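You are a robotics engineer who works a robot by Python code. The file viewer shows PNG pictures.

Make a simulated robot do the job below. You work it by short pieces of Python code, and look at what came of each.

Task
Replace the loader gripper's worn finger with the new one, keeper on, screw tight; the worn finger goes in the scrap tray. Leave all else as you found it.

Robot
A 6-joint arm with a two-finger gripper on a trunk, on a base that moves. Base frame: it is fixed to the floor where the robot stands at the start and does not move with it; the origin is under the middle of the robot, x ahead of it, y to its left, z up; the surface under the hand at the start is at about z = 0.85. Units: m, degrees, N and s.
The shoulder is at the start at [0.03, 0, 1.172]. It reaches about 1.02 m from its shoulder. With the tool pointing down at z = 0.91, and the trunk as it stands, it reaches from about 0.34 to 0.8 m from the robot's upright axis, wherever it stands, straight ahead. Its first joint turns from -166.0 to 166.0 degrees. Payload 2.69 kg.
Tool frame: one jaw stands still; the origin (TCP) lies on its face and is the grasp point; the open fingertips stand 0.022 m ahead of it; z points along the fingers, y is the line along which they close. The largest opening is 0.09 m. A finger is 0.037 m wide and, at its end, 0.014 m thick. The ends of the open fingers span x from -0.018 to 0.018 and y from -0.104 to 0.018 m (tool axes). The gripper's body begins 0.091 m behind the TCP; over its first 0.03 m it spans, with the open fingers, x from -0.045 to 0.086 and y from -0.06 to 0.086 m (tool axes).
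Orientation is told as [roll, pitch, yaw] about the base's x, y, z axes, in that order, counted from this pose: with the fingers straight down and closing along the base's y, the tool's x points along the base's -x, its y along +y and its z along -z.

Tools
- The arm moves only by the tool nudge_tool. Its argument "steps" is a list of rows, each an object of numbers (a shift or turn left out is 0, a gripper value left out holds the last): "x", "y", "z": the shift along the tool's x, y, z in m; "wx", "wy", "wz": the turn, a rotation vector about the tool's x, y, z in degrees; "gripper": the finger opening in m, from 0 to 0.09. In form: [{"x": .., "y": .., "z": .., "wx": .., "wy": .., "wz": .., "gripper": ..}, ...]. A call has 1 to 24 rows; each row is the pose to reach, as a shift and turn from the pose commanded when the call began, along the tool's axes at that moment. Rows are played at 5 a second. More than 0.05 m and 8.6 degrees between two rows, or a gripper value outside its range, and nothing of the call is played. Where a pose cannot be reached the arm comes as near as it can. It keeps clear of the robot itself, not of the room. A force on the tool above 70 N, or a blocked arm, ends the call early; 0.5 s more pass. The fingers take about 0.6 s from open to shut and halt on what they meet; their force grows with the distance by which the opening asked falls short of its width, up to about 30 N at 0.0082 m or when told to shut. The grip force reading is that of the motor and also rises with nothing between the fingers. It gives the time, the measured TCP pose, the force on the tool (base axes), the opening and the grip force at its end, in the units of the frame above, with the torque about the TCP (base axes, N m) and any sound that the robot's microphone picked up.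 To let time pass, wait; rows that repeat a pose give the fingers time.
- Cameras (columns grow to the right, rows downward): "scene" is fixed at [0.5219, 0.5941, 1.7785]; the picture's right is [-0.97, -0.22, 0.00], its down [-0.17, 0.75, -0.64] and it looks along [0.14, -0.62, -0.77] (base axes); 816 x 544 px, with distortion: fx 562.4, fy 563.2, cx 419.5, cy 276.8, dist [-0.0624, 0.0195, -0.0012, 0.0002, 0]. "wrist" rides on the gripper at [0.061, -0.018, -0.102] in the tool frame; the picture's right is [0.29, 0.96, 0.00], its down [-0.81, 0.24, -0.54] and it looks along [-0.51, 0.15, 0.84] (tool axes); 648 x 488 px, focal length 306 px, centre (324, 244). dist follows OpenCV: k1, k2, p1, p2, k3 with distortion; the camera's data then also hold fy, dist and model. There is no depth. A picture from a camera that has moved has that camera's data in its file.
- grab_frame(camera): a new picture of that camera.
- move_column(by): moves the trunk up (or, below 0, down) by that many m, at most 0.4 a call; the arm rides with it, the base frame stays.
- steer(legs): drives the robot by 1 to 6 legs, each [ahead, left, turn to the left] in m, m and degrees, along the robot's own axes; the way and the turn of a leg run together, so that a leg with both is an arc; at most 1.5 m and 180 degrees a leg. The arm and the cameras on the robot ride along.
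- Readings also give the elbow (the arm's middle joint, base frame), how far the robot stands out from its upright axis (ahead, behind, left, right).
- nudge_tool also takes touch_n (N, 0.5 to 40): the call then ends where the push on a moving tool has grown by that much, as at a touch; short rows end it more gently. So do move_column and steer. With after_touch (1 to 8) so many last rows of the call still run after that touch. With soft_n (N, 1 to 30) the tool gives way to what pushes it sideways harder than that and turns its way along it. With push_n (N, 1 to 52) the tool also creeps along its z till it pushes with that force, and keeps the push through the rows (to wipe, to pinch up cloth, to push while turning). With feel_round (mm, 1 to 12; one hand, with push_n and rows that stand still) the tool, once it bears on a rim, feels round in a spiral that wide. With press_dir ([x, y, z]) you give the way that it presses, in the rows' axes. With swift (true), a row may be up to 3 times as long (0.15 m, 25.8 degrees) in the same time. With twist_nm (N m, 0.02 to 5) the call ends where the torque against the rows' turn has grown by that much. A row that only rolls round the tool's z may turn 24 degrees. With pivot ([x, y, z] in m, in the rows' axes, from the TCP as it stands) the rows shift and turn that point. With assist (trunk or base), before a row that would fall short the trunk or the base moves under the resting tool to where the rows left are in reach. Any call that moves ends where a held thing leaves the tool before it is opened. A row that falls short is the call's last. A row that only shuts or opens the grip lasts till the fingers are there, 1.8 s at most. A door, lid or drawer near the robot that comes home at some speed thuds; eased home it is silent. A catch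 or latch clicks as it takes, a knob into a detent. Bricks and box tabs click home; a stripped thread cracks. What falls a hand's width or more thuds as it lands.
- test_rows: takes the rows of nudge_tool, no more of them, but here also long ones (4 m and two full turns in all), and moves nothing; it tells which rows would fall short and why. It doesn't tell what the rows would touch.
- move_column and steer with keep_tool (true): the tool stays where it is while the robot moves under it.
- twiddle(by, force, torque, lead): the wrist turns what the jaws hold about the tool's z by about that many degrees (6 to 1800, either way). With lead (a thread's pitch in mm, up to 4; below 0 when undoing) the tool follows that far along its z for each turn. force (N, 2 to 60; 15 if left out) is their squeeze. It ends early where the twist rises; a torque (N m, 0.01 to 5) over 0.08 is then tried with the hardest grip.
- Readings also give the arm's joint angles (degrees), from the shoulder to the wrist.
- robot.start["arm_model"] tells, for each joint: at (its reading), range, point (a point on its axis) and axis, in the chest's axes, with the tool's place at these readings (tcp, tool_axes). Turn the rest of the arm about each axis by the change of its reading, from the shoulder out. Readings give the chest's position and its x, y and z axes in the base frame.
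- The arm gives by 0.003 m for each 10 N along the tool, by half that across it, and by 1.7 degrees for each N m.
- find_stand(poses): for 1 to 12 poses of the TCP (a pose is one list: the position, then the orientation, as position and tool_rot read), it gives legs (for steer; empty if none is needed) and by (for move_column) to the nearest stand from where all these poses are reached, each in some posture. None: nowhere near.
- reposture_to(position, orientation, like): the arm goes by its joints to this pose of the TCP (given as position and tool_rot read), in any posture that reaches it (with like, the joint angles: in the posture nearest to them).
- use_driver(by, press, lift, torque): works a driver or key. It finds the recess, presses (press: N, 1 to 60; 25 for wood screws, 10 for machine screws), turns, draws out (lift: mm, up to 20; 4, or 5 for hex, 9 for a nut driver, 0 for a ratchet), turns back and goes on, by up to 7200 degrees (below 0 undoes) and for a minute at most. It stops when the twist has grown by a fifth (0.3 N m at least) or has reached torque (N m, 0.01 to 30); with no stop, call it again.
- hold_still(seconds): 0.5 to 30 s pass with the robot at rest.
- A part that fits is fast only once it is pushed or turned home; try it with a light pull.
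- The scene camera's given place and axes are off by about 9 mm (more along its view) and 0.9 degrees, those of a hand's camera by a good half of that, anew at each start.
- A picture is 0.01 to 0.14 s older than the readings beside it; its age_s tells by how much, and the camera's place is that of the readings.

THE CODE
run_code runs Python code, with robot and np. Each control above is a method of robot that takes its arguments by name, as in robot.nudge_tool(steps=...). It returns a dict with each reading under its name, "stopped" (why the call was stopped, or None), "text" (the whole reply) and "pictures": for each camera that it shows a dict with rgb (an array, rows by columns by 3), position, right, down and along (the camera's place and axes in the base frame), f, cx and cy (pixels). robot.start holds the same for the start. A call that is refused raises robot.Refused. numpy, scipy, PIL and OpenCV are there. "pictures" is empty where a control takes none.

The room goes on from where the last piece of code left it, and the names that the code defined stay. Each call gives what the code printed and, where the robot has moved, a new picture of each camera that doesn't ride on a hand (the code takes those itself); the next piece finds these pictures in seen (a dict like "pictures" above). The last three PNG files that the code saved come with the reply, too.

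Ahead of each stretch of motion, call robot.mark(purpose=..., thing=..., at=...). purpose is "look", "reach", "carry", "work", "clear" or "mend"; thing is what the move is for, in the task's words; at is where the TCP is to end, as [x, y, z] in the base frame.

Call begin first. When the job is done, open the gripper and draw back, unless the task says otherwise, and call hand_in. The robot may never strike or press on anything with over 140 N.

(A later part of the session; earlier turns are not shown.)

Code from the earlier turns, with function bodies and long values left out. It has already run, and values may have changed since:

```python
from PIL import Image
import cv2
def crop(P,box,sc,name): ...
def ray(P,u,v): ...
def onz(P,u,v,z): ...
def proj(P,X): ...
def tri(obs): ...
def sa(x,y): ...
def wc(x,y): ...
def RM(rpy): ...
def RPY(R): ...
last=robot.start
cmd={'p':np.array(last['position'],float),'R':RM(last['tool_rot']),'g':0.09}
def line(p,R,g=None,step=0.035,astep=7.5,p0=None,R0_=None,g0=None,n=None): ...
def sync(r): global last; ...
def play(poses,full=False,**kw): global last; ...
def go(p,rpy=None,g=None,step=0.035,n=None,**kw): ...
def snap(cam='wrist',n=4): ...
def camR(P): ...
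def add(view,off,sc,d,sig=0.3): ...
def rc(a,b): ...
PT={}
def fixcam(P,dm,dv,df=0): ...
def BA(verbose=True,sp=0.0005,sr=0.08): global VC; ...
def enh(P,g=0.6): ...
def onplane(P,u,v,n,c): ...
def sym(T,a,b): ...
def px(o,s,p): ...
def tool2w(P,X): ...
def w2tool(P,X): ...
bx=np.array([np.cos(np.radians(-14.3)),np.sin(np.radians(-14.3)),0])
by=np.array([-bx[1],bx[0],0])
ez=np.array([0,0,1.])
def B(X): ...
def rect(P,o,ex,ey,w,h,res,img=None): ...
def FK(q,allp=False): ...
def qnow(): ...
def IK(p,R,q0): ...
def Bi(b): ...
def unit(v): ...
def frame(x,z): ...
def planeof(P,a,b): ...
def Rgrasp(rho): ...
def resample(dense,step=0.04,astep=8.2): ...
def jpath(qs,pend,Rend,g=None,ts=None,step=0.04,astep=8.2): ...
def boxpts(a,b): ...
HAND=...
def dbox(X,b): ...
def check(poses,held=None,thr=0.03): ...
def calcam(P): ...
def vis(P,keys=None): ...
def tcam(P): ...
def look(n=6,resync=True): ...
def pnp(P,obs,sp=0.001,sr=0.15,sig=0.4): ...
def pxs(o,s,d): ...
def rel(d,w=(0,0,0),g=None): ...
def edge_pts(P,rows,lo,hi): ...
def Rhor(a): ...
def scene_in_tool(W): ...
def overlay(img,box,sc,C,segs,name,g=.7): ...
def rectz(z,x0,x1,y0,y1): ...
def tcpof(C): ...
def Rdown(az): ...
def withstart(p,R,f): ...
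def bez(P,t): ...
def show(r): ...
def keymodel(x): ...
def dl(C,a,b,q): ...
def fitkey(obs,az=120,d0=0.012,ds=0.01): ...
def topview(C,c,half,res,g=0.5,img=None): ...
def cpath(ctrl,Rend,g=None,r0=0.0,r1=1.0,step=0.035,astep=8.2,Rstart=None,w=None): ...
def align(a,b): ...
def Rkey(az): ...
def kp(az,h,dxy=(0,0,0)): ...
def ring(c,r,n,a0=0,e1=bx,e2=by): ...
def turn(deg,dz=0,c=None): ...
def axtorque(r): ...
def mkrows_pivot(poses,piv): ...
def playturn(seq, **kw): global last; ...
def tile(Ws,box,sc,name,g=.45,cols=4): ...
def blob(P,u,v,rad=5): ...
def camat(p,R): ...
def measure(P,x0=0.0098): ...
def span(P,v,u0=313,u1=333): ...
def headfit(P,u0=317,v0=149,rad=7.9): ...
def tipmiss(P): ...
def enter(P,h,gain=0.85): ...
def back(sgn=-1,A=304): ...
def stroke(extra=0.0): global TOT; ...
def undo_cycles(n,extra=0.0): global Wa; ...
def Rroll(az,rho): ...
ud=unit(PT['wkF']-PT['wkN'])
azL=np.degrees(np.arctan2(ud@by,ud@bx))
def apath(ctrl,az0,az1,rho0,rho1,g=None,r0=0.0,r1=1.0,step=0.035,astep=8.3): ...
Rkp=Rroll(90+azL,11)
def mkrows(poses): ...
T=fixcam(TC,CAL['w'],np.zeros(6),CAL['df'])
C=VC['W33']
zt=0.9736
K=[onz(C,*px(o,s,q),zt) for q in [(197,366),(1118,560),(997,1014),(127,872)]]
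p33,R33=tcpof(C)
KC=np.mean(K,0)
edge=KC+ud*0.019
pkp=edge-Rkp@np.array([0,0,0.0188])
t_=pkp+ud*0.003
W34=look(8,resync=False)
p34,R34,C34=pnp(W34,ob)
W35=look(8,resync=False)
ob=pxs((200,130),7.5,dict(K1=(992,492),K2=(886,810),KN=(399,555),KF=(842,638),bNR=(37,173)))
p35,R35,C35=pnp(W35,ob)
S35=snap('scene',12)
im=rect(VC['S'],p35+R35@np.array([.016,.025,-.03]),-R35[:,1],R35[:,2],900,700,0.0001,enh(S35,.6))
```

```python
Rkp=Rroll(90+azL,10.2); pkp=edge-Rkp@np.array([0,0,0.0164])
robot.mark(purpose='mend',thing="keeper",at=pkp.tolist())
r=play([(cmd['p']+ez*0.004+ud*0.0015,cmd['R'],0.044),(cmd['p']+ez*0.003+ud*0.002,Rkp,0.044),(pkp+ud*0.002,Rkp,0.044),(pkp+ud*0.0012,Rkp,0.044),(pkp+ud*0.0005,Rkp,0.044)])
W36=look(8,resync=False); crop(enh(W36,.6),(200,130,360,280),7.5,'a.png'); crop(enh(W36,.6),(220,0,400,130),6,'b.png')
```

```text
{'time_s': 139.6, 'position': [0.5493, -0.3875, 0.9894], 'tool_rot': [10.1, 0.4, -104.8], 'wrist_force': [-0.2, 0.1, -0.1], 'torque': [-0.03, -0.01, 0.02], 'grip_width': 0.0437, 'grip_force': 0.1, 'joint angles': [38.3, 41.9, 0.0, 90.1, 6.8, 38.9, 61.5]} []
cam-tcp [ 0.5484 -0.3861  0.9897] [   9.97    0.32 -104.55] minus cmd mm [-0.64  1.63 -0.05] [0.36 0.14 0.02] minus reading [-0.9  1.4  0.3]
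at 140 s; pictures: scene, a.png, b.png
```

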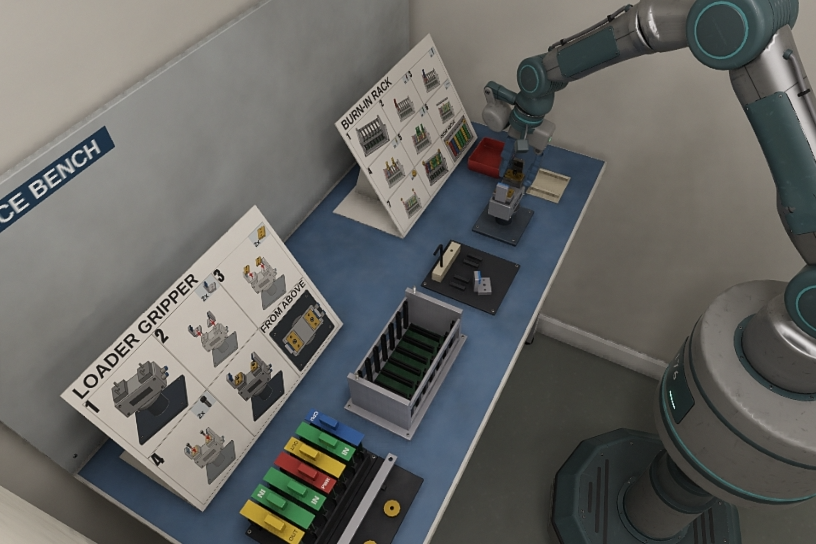

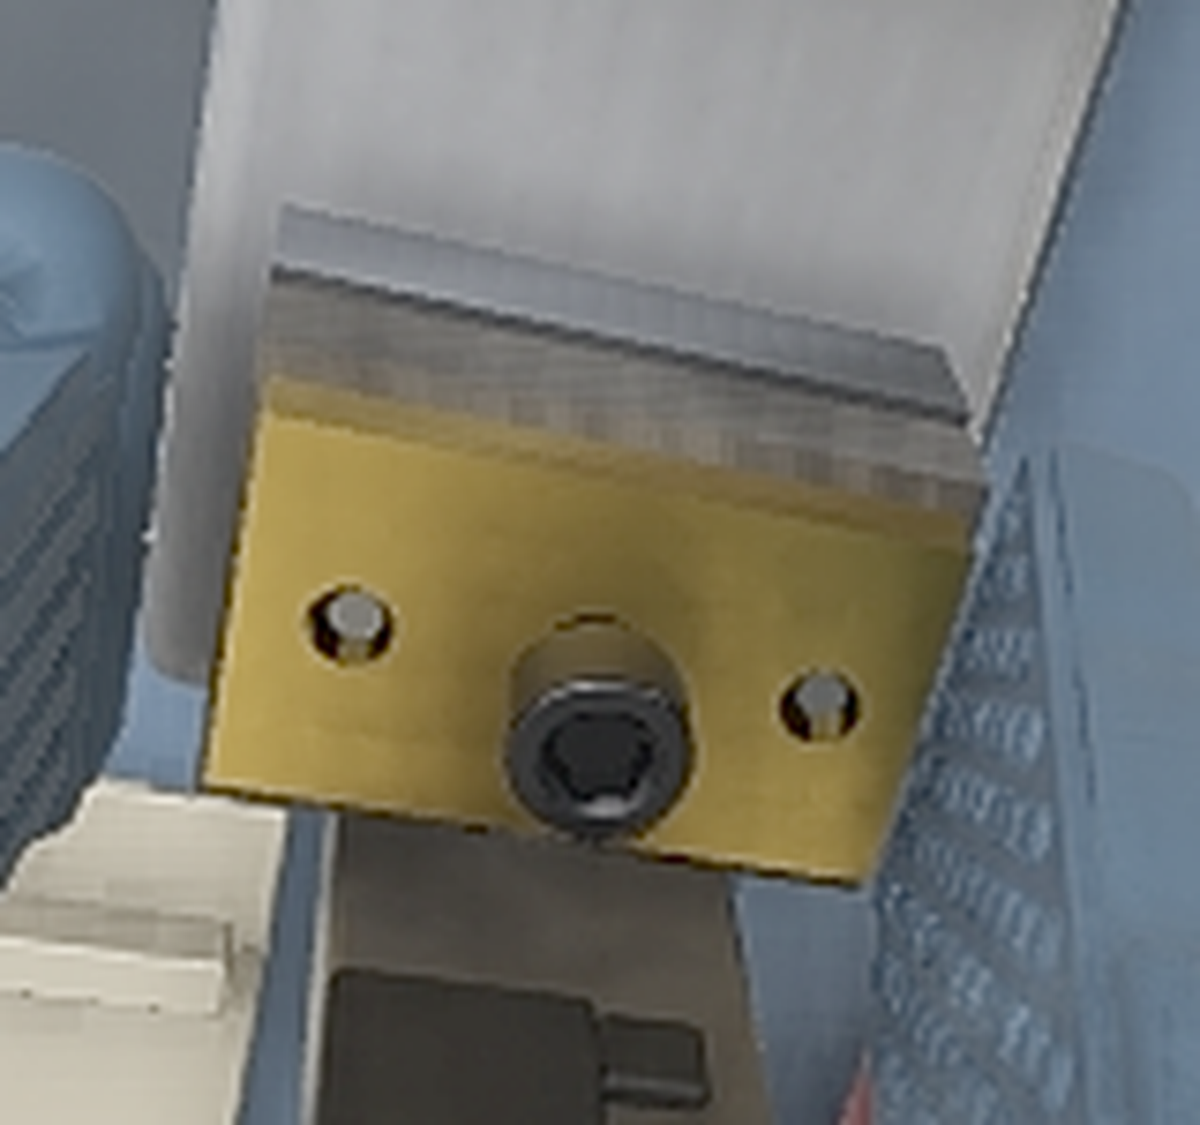

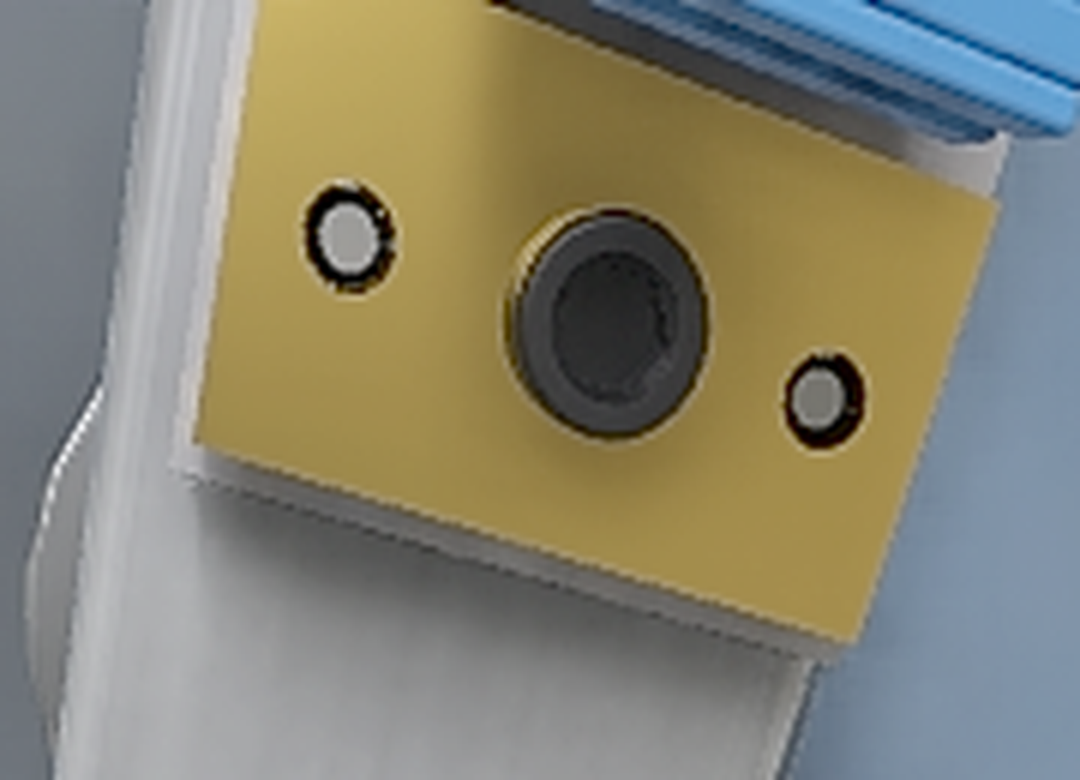

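```python
ob=pxs((200,130),7.5,dict(K0=(262,413),K1=(972,550),K2=(869,881),K3=(209,785),KN=(350,625),KF=(820,708))); ob.update(pxs((220,0),6,dict(gkN=(350,238),gkF=(825,401),gkc1=(195,442))))
p36,R36,C36=pnp(W36,ob); print(R36.T@(edge-p36),B(p36-cmd['p']))
d=pkp-p36; d-=by*(d@by); print(B(d))
if np.linalg.norm(d)<0.003:
    r=play([(cmd['p']+d*np.array([.7,.7,0.5]),Rkp,0.044),(cmd['p']+d*np.array([.7,.7,0.5]),Rkp,0.041),(cmd['p']+d*np.array([.7,.7,0.5]),Rkp,0.041)]+[(cmd['p']+d*np.array([.7,.7,0.5]),Rkp,0.036)]*2)
    W37=look(8,resync=False); crop(enh(W37,.6),(200,130,360,280),7.5,'a.png')
```

```text
pnp shift mm [ 1.31 -1.66 -0.94] [-0.06 -0.04  0.09] res px [-0.  -0.5  0.4 -0.3  0.3  0.1 -0.7  0.  -0.3  0.1 -0.1 -0.1 -0.4 -0.3
 -0.  -0.5  0.9  1.5] 
 tcp [ 0.5499 -0.3879  0.9888] [  10.03    0.27 -104.46]
[-0.0002 -0.0011  0.0153] [ 0.0008  0.0001 -0.0009]
[-0.0013  0.      0.0009]
{'time_s': 140.7, 'position': [0.5484, -0.3868, 0.9889], 'tool_rot': [10.1, 0.4, -104.8], 'wrist_force': [4.0, -1.2, -0.3], 'torque': [-0.03, -0.05, -0.01], 'grip_width': 0.0373, 'grip_force': 5.9, 'joint angles': [38.4, 41.6, 0.0, 90.5, 7.0, 38.7, 61.2]} ['mean force: [2.83, -1.02, -0.09]']
cam-tcp [ 0.548  -0.388   0.9909] [  10.17    0.18 -104.6 ] minus cmd mm [-0.14 -0.43  0.65] [ 0.18 -0.01 -0.03] minus reading [-0.4 -1.2  2. ]
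at 141 s; pictures: scene, a.png
```

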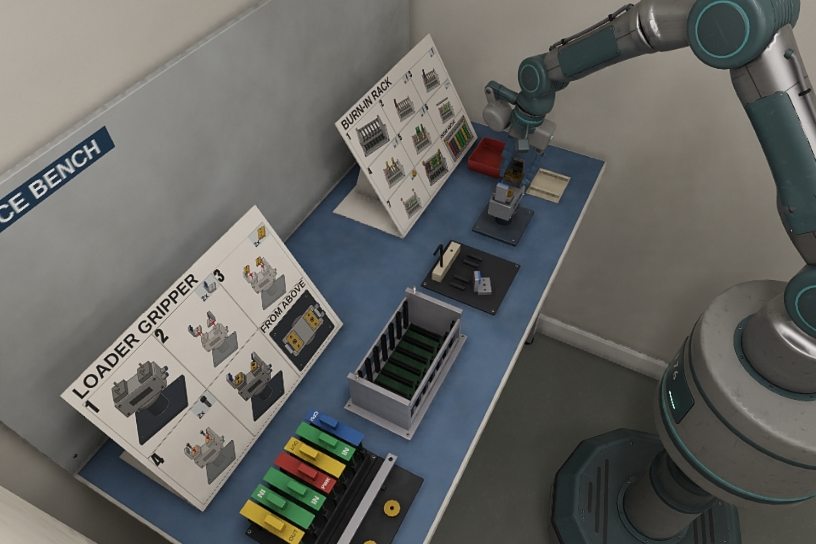

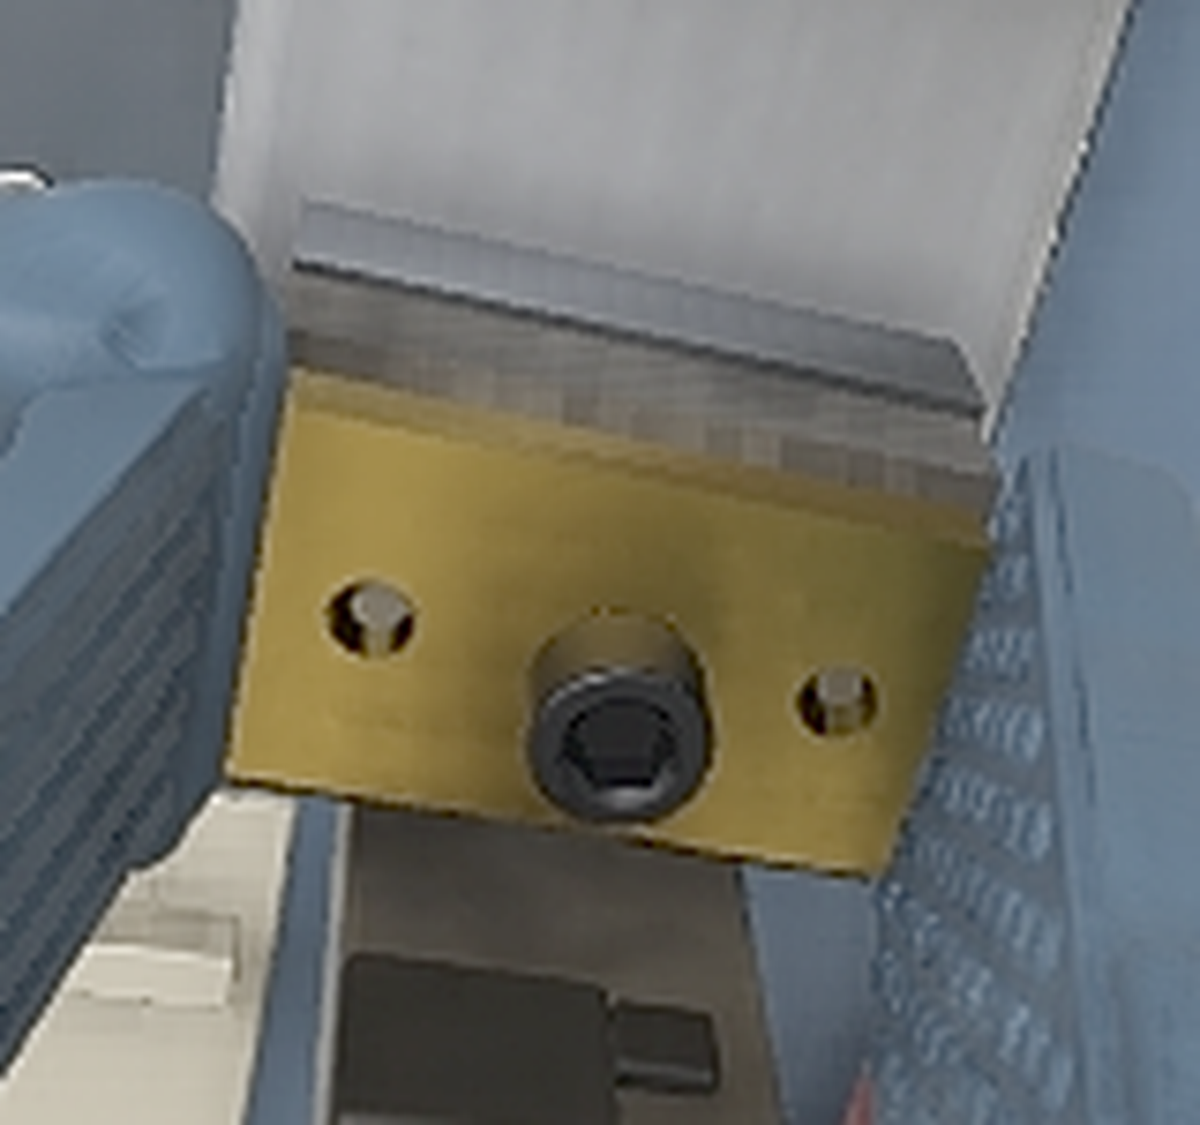

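```python
import inspect
print(cmd)
print({k:v for k,v in last.items() if k not in ('pictures','text')})
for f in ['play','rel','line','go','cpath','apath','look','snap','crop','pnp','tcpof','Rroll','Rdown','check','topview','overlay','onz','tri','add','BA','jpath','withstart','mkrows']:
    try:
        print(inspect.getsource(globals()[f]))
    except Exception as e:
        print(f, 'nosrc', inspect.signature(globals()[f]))
print(KC, B(KC) if True else 0, ud, azL, pkp)
print({k:np.round(B(v),4).tolist() for k,v in PT.items()})
```

```text
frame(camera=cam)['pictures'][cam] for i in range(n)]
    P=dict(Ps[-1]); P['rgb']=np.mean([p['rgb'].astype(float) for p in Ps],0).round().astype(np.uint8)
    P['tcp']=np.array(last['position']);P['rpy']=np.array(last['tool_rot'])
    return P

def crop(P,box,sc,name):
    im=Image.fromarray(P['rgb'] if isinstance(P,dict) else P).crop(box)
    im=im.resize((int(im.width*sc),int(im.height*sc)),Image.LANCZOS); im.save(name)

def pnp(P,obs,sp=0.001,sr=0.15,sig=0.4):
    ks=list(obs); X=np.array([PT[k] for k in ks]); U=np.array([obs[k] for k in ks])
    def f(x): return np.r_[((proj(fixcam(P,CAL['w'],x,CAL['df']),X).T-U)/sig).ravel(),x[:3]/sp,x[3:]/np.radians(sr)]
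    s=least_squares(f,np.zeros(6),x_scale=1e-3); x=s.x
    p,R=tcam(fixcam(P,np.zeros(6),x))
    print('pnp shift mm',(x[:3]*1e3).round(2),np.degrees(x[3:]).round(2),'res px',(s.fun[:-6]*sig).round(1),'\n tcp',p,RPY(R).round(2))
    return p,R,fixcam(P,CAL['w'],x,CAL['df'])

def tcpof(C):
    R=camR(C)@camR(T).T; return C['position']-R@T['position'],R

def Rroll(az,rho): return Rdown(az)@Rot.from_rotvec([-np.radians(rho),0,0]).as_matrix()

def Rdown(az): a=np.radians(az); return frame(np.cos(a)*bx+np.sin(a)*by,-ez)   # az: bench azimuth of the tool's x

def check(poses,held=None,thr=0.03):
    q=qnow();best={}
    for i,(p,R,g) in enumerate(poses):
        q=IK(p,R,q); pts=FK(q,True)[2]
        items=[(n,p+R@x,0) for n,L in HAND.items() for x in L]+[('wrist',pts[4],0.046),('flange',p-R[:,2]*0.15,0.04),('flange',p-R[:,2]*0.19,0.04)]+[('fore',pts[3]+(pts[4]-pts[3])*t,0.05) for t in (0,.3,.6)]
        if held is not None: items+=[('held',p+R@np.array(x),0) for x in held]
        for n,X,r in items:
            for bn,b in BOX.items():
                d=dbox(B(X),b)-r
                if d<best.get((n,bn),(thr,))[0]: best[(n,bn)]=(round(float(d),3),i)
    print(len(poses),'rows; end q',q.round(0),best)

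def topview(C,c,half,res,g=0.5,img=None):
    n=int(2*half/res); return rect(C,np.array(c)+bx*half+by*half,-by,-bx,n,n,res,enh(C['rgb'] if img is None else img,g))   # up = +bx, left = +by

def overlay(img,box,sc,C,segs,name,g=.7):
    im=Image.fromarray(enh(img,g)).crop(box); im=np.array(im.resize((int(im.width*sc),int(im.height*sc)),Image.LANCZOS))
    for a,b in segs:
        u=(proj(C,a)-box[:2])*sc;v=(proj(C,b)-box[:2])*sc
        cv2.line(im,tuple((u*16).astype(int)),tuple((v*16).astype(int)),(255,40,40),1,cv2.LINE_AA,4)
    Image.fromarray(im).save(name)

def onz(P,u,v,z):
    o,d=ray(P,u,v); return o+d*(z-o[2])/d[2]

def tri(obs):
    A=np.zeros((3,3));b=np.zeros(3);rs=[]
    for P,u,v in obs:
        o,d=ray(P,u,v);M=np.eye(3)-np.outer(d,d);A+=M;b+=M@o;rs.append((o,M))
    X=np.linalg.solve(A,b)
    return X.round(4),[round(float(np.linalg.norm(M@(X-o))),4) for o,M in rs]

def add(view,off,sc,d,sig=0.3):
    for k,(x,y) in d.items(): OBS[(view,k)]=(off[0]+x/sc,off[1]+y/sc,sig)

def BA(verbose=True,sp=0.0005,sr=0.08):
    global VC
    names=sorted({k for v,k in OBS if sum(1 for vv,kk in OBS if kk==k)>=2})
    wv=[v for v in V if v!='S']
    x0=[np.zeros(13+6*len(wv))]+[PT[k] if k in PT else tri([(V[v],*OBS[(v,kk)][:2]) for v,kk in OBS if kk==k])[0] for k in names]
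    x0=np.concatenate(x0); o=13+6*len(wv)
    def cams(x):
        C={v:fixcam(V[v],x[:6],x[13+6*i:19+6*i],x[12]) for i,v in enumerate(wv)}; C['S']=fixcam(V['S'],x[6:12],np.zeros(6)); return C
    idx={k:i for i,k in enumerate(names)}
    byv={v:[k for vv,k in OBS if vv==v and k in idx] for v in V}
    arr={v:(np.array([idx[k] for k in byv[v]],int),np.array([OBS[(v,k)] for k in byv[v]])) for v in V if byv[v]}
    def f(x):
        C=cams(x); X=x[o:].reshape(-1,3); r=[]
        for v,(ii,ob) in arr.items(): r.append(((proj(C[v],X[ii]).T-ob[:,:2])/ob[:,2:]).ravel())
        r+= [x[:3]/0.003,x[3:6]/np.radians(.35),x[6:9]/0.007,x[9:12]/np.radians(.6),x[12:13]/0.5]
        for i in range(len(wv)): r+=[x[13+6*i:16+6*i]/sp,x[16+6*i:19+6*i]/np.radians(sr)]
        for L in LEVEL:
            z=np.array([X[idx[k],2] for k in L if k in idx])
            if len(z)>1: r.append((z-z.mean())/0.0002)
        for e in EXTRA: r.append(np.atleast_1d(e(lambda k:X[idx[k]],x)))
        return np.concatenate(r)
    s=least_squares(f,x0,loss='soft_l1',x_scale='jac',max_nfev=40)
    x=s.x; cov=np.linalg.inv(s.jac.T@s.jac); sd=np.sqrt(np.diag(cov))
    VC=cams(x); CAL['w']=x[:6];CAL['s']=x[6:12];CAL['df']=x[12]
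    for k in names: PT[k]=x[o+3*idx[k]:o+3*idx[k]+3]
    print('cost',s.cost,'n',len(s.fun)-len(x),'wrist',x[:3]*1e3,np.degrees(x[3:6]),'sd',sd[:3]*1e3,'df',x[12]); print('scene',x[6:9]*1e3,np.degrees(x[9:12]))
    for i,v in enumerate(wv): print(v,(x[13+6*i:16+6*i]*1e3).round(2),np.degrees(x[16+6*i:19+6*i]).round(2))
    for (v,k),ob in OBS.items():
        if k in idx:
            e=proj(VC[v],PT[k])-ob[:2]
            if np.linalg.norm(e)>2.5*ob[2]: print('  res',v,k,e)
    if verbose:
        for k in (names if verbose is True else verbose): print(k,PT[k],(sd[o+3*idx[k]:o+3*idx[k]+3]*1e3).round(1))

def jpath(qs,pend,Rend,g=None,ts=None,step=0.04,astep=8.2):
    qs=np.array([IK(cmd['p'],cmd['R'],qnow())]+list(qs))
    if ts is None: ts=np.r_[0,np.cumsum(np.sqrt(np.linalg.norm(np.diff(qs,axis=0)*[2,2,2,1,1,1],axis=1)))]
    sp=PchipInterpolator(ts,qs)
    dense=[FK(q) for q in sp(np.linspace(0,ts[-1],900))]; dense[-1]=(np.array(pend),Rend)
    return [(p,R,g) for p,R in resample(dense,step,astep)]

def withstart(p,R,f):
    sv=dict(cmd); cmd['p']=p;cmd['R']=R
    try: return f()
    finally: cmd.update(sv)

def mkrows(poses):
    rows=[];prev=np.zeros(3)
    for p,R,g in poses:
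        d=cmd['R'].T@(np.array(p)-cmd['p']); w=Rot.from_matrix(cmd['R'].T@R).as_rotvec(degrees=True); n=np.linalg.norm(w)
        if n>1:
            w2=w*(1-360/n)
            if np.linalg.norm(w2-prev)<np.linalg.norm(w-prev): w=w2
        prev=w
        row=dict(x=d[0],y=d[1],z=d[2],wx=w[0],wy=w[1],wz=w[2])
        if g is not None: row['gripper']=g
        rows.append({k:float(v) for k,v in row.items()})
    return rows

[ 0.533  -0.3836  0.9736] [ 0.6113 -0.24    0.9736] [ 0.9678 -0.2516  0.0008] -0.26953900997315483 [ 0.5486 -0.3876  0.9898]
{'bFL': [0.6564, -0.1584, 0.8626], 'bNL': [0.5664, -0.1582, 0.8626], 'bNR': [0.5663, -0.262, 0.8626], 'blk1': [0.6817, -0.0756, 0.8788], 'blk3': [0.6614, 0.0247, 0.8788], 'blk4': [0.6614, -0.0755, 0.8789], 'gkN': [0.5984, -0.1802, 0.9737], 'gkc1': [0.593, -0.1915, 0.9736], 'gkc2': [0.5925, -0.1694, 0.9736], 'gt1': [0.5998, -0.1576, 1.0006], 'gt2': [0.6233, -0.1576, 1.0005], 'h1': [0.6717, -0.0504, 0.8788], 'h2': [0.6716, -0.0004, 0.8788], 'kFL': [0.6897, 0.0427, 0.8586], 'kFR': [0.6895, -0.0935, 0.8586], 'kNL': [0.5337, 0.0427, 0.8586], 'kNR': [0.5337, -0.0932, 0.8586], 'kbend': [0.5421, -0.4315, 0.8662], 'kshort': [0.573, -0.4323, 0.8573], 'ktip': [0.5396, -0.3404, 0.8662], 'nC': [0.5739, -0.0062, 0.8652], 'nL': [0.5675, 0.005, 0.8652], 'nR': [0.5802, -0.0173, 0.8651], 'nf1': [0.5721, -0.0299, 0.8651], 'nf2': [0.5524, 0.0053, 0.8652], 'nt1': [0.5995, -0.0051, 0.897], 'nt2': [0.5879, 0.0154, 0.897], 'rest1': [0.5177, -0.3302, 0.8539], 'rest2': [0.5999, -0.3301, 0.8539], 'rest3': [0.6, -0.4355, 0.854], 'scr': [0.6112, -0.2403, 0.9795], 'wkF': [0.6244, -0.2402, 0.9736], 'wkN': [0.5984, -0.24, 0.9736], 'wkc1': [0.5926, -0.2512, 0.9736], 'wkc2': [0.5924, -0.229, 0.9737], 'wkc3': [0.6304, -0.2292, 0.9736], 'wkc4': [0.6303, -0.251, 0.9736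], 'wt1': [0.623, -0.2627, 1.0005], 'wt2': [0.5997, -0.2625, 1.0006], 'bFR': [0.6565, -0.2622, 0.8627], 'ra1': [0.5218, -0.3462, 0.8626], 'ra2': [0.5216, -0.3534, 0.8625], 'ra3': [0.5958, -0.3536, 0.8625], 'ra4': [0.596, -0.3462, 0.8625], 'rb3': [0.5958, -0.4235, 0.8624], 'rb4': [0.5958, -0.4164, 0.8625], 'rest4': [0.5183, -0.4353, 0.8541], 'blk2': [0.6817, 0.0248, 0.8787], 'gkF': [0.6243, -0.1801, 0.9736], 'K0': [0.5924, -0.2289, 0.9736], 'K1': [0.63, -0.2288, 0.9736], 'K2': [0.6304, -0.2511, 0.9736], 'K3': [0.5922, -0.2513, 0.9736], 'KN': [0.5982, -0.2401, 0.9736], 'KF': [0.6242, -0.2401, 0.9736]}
at 141 s; pictures: none, as the robot has not moved
```

```python
print(HAND)
W38=snap('wrist',6); S38=snap('scene',3)
Image.fromarray(enh(W38['rgb'],.7)).resize((1296,976),Image.LANCZOS).save('a.png')
crop(enh(W38['rgb'],.7),(200,130,360,280),7.5,'b.png')
Image.fromarray(S38['rgb']).resize((1632,1088),Image.LANCZOS).save('c.png')
```

```text
{'fix': [array([-0.0185,  0.    , -0.09  ]), array([-0.0185,  0.    , -0.035 ]), array([-0.0185,  0.    ,  0.02  ]), array([-0.0185,  0.01  , -0.09  ]), array([-0.0185,  0.01  , -0.035 ]), array([-0.0185,  0.01  ,  0.02  ]), array([-0.0185,  0.02  , -0.09  ]), array([-0.0185,  0.02  , -0.035 ]), array([-0.0185,  0.02  ,  0.02  ]), array([ 0.  ,  0.  , -0.09]), array([ 0.   ,  0.   , -0.035]), array([0.  , 0.  , 0.02]), array([ 0.  ,  0.01, -0.09]), array([ 0.   ,  0.01 , -0.035]), array([0.  , 0.01, 0.02]), array([ 0.  ,  0.02, -0.09]), array([ 0.   ,  0.02 , -0.035]), array([0.  , 0.02, 0.02]), array([ 0.0185,  0.    , -0.09  ]), array([ 0.0185,  0.    , -0.035 ]), array([0.0185, 0.    , 0.02  ]), array([ 0.0185,  0.01  , -0.09  ]), array([ 0.0185,  0.01  , -0.035 ]), array([0.0185, 0.01  , 0.02  ]), array([ 0.0185,  0.02  , -0.09  ]),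 array([ 0.0185,  0.02  , -0.035 ]), array([0.0185, 0.02  , 0.02  ])], 'mov': [array([-0.018, -0.06 , -0.09 ]), array([-0.018, -0.06 , -0.065]), array([-0.018, -0.06 , -0.04 ]), array([-0.018, -0.045, -0.09 ]), array([-0.018, -0.045, -0.065]), array([-0.018, -0.045, -0.04 ]), array([-0.018, -0.03 , -0.09 ]), array([-0.018, -0.03 , -0.065]), array([-0.018, -0.03 , -0.04 ]), array([ 0.  , -0.06, -0.09]), array([ 0.   , -0.06 , -0.065]), array([ 0.  , -0.06, -0.04]), array([ 0.   , -0.045, -0.09 ]), array([ 0.   , -0.045, -0.065]), array([ 0.   , -0.045, -0.04 ]), array([ 0.  , -0.03, -0.09]), array([ 0.   , -0.03 , -0.065]), array([ 0.  , -0.03, -0.04]), array([ 0.018, -0.06 , -0.09 ]), array([ 0.018, -0.06 , -0.065]), array([ 0.018, -0.06 , -0.04 ]), array([ 0.018, -0.045, -0.09 ]), array([ 0.018, -0.045, -0.065]), array([ 0.018, -0.045, -0.04 ]), array([ 0.018, -0.03 , -0.09 ]), array([ 0.018, -0.03 , -0.065]), array([ 0.018, -0.03 , -0.04 ])], 'body': [array([-0.02, -0.06, -0.13]), array([-0.02  , -0.06  , -0.1105]), array([-0.02 , -0.06 , -0.091]), array([-0.02 , -0.016, -0.13 ]), array([-0.02  , -0.016 , -0.1105]), array([-0.02 , -0.016, -0.091]), array([-0.02 ,  0.028, -0.13 ]), array([-0.02  ,  0.028 , -0.1105]), array([-0.02 ,  0.028, -0.091]), array([ 0.  , -0.06, -0.13]), array([ 0.    , -0.06  , -0.1105]), array([ 0.   , -0.06 , -0.091]), array([ 0.   , -0.016, -0.13 ]), array([ 0.    , -0.016 , -0.1105]), array([ 0.   , -0.016, -0.091]), array([ 0.   ,  0.028, -0.13 ]), array([ 0.    ,  0.028 , -0.1105]), array([ 0.   ,  0.028, -0.091]), array([ 0.02, -0.06, -0.13]), array([ 0.02  , -0.06  , -0.1105]), array([ 0.02 , -0.06 , -0.091]), array([ 0.02 , -0.016, -0.13 ]), array([ 0.02  , -0.016 , -0.1105]), array([ 0.02 , -0.016, -0.091]), array([ 0.02 ,  0.028, -0.13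 ]), array([ 0.02  ,  0.028 , -0.1105]), array([ 0.02 ,  0.028, -0.091])], 'bullet': [array([-0.04 ,  0.035, -0.18 ]), array([-0.04  ,  0.035 , -0.1375]), array([-0.04 ,  0.035, -0.095]), array([-0.04  ,  0.0775, -0.18  ]), array([-0.04  ,  0.0775, -0.1375]), array([-0.04  ,  0.0775, -0.095 ]), array([-0.04,  0.12, -0.18]), array([-0.04  ,  0.12  , -0.1375]), array([-0.04 ,  0.12 , -0.095]), array([ 0.   ,  0.035, -0.18 ]), array([ 0.    ,  0.035 , -0.1375]), array([ 0.   ,  0.035, -0.095]), array([ 0.    ,  0.0775, -0.18  ]), array([ 0.    ,  0.0775, -0.1375]), array([ 0.    ,  0.0775, -0.095 ]), array([ 0.  ,  0.12, -0.18]), array([ 0.    ,  0.12  , -0.1375]), array([ 0.   ,  0.12 , -0.095]), array([ 0.04 ,  0.035, -0.18 ]), array([ 0.04  ,  0.035 , -0.1375]), array([ 0.04 ,  0.035, -0.095]), array([ 0.04  ,  0.0775, -0.18  ]), array([ 0.04  ,  0.0775, -0.1375]), array([ 0.04  ,  0.0775, -0.095 ]), array([ 0.04,  0.12, -0.18]), array([ 0.04  ,  0.12  , -0.1375]), array([ 0.04 ,  0.12 , -0.095])], 'cam': [array([ 0.05 , -0.035, -0.135]), array([ 0.05 , -0.035, -0.113]), array([ 0.05 , -0.035, -0.091]), array([ 0.05  , -0.0175, -0.135 ]), array([ 0.05  , -0.0175, -0.113 ]), array([ 0.05  , -0.0175, -0.091 ]), array([ 0.05 ,  0.   , -0.135]), array([ 0.05 ,  0.   , -0.113]), array([ 0.05 ,  0.   , -0.091]), array([ 0.069, -0.035, -0.135]), array([ 0.069, -0.035, -0.113]), array([ 0.069, -0.035, -0.091]), array([ 0.069 , -0.0175, -0.135 ]), array([ 0.069 , -0.0175, -0.113 ]), array([ 0.069 , -0.0175, -0.091 ]), array([ 0.069,  0.   , -0.135]), array([ 0.069,  0.   , -0.113]), array([ 0.069,  0.   , -0.091]), array([ 0.088, -0.035, -0.135]), array([ 0.088, -0.035, -0.113]), array([ 0.088, -0.035, -0.091]), array([ 0.088 , -0.0175, -0.135 ]), array([ 0.088 , -0.0175, -0.113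 ]), array([ 0.088 , -0.0175, -0.091 ]), array([ 0.088,  0.   , -0.135]), array([ 0.088,  0.   , -0.113]), array([ 0.088,  0.   , -0.091])], 'box': [array([-0.045, -0.016, -0.128]), array([-0.045, -0.016, -0.11 ]), array([-0.045, -0.016, -0.092]), array([-0.045,  0.   , -0.128]), array([-0.045,  0.   , -0.11 ]), array([-0.045,  0.   , -0.092]), array([-0.045,  0.016, -0.128]), array([-0.045,  0.016, -0.11 ]), array([-0.045,  0.016, -0.092]), array([-0.0315, -0.016 , -0.128 ]), array([-0.0315, -0.016 , -0.11  ]), array([-0.0315, -0.016 , -0.092 ]), array([-0.0315,  0.    , -0.128 ]), array([-0.0315,  0.    , -0.11  ]), array([-0.0315,  0.    , -0.092 ]), array([-0.0315,  0.016 , -0.128 ]), array([-0.0315,  0.016 , -0.11  ]), array([-0.0315,  0.016 , -0.092 ]), array([-0.018, -0.016, -0.128]), array([-0.018, -0.016, -0.11 ]), array([-0.018, -0.016, -0.092]), array([-0.018,  0.   , -0.128]), array([-0.018,  0.   , -0.11 ]), array([-0.018,  0.   , -0.092]), array([-0.018,  0.016, -0.128]), array([-0.018,  0.016, -0.11 ]), array([-0.018,  0.016, -0.092])]}
at 141 s; pictures: a.png, b.png, c.png
```

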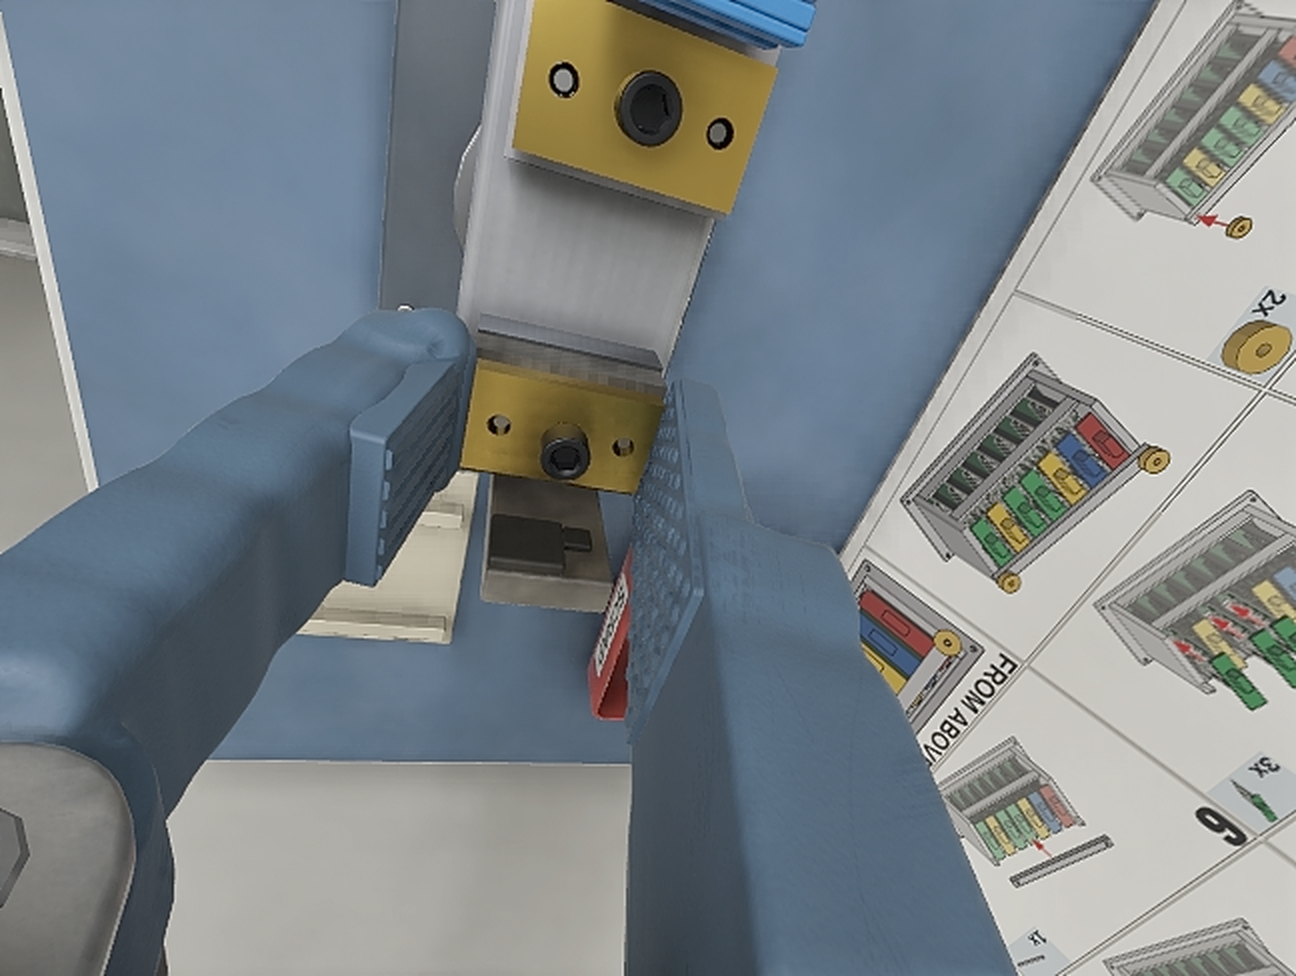

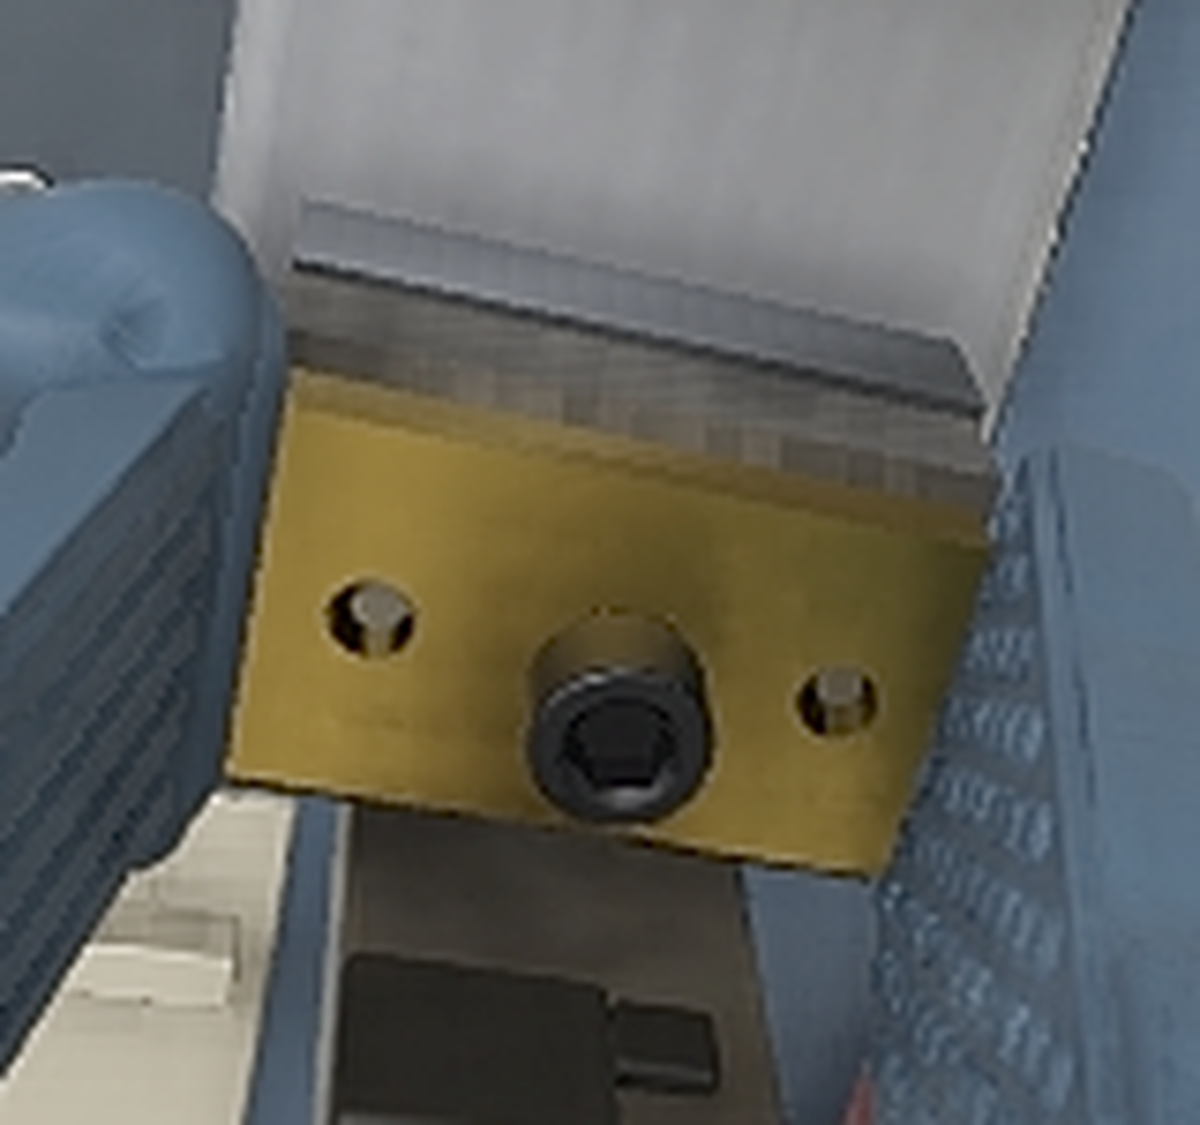

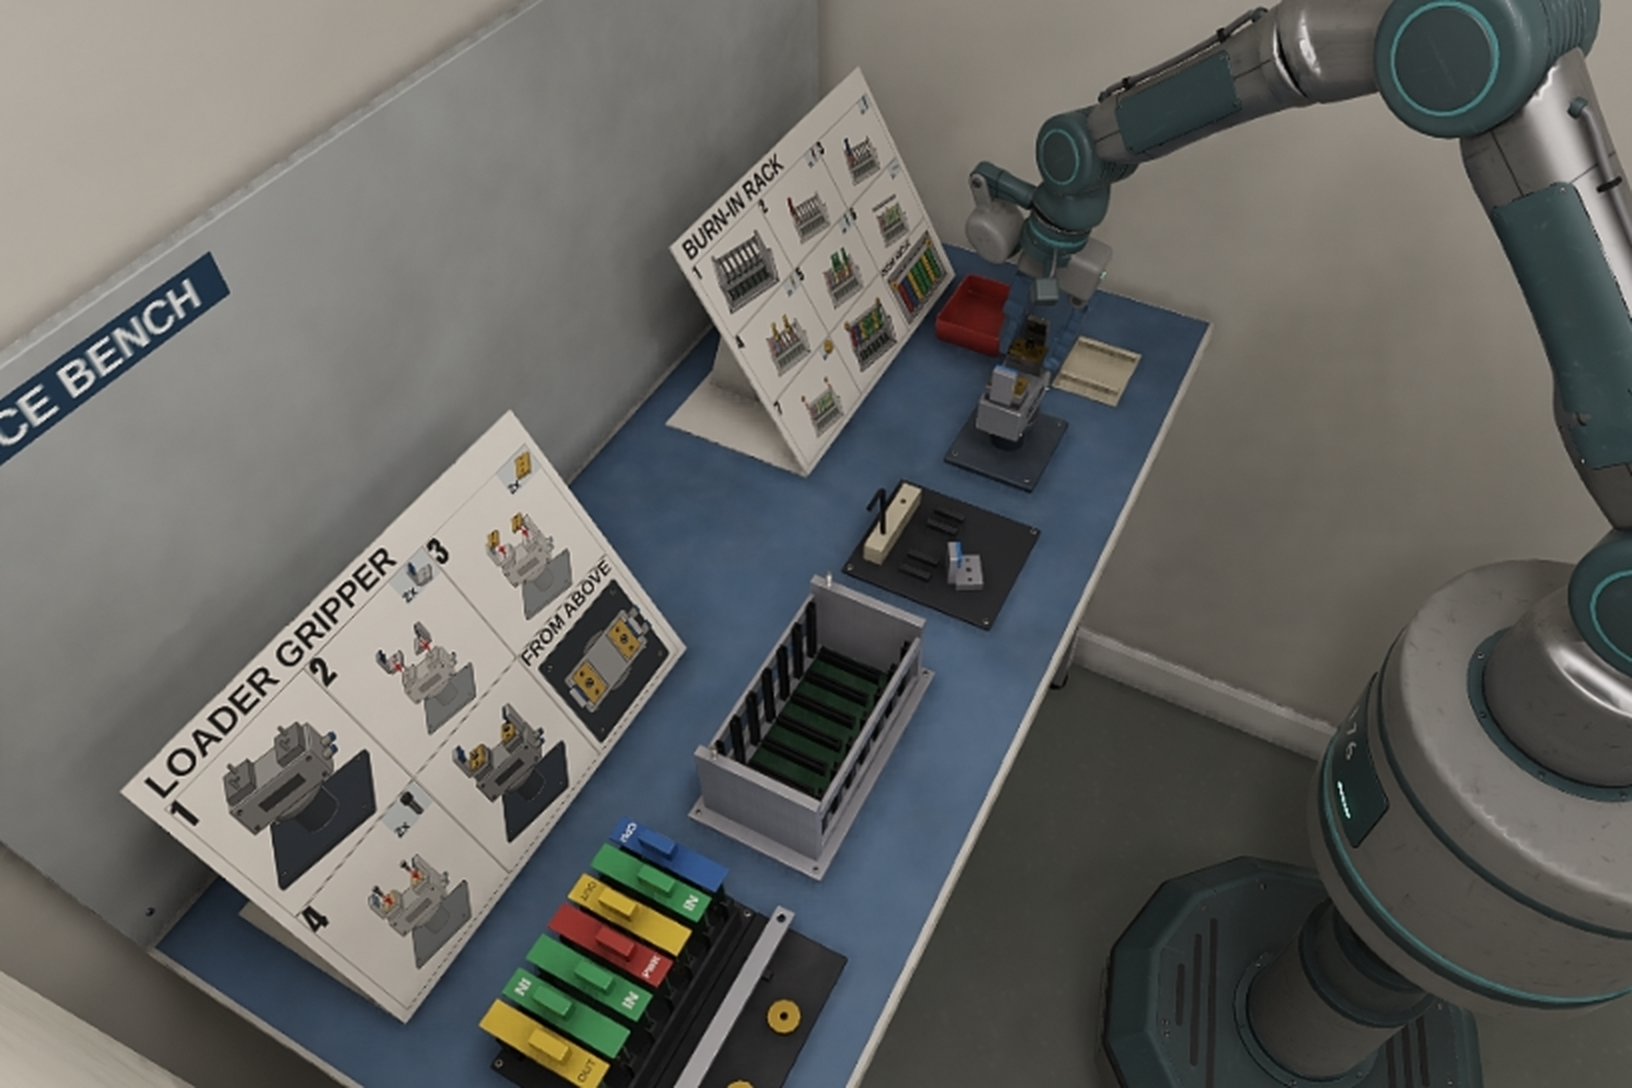

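```python
pk0=cmd['p']+ud*0.0004; Rk0=cmd['R'].copy()
dKH=PT['h1']-np.array([*KC[:2],KC[2]-0.004])
robot.mark(purpose='carry',thing='keeper with its screw',at=[float(v) for v in pk0+dKH])
play([(pk0+ez*0.0005,Rk0,None),(pk0+ez*0.002,Rk0,None),(pk0+ez*0.0035,Rk0,None),(pk0+ez*0.005,Rk0,None)])
W39=snap('wrist',6)
crop(enh(W39['rgb'],.7),(200,130,360,280),7.5,'b.png')
```

```text
{'time_s': 141.7, 'position': [0.5463, -0.3855, 0.9939], 'tool_rot': [10.0, 0.4, -104.8], 'wrist_force': [-0.7, -0.7, -0.1], 'torque': [0.01, 0.01, 0.02], 'grip_width': 0.0373, 'grip_force': 5.7, 'joint angles': [38.3, 41.3, 0.0, 90.3, 6.8, 39.3, 61.4]} []
at 142 s; pictures: scene, b.png
```

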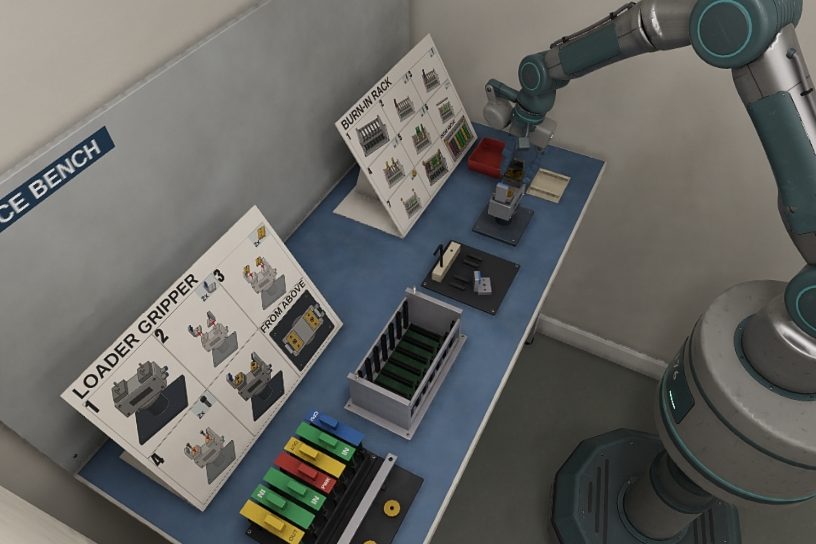

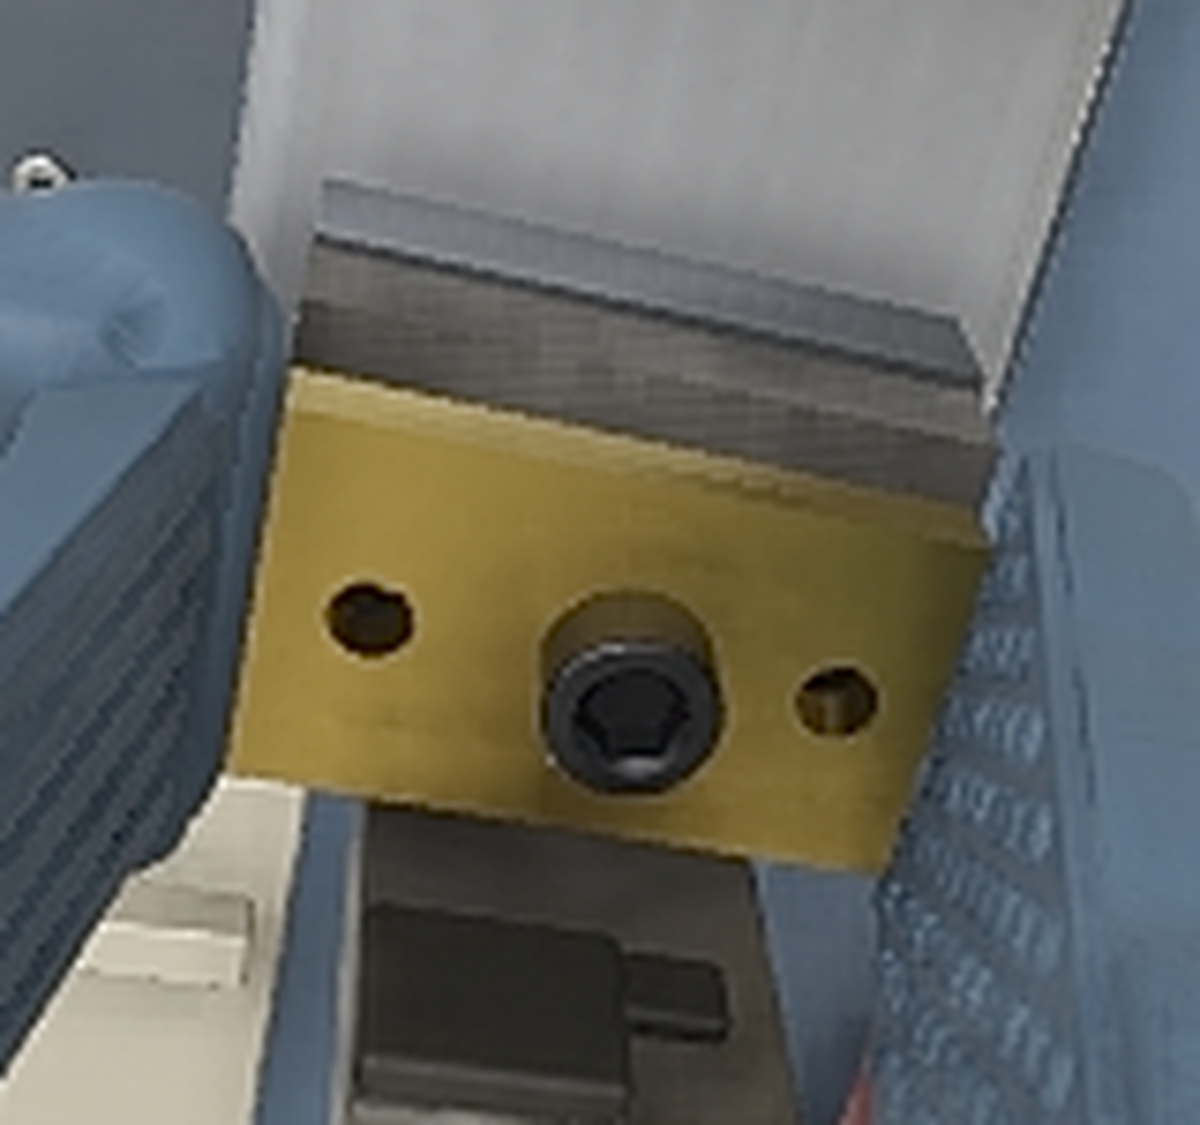

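```python
ph=pk0+dKH   # seated on block
p1=pk0+ez*0.016
hov=ph+ez*0.019
path=[(pk0+ez*0.0075,Rk0,None),(pk0+ez*0.011,Rk0,None),(p1,Rk0,None)]
path+=withstart(p1,Rk0,lambda:cpath([p1,p1+ez*0.04+by*0.006,p1+ez*0.07+by*0.03+bx*0.02,hov+ez*0.16-by*0.03,hov+ez*0.06,hov],Rk0,step=0.022))
tipS=Rk0.T@(KC-ez*0.016-pk0); print(tipS)
check(path[5:],held=[tipS],thr=0.04)
for p,_,_ in path: print(B(p+Rk0@tipS).round(3))
print(robot.test_rows(steps=mkrows(path))['text'])
```

```text
[ 0.     -0.0216  0.0293]
12 rows; end q [19. 50. 88.  1. 32. 84.] {('fix', 'loader'): (0.03, 0), ('held', 'loader'): (0.016, 0), ('bullet', 'card'): (0.001, 10), ('fix', 'key'): (0.027, 11), ('mov', 'key'): (0.029, 11), ('held', 'block'): (0.006, 11), ('fix', 'kit'): (0.039, 11), ('fix', 'block'): (0.021, 11), ('held', 'bench'): (0.034, 11), ('held', 'kit'): (0.026, 11)}
[ 0.611 -0.24   0.965]
[ 0.611 -0.24   0.969]
[ 0.611 -0.24   0.974]
[ 0.614 -0.234  0.994]
[ 0.62  -0.22   1.009]
[ 0.627 -0.202  1.018]
[ 0.635 -0.182  1.022]
[ 0.642 -0.162  1.021]
[ 0.649 -0.141  1.016]
[ 0.655 -0.122  1.009]
[ 0.66  -0.105  0.998]
[ 0.664 -0.089  0.984]
[ 0.667 -0.075  0.967]
[ 0.67  -0.064  0.948]
[ 0.671 -0.056  0.928]
[ 0.672 -0.052  0.907]
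[ 0.672 -0.05   0.886]
every row is in reach
at 142 s; pictures: scene
```

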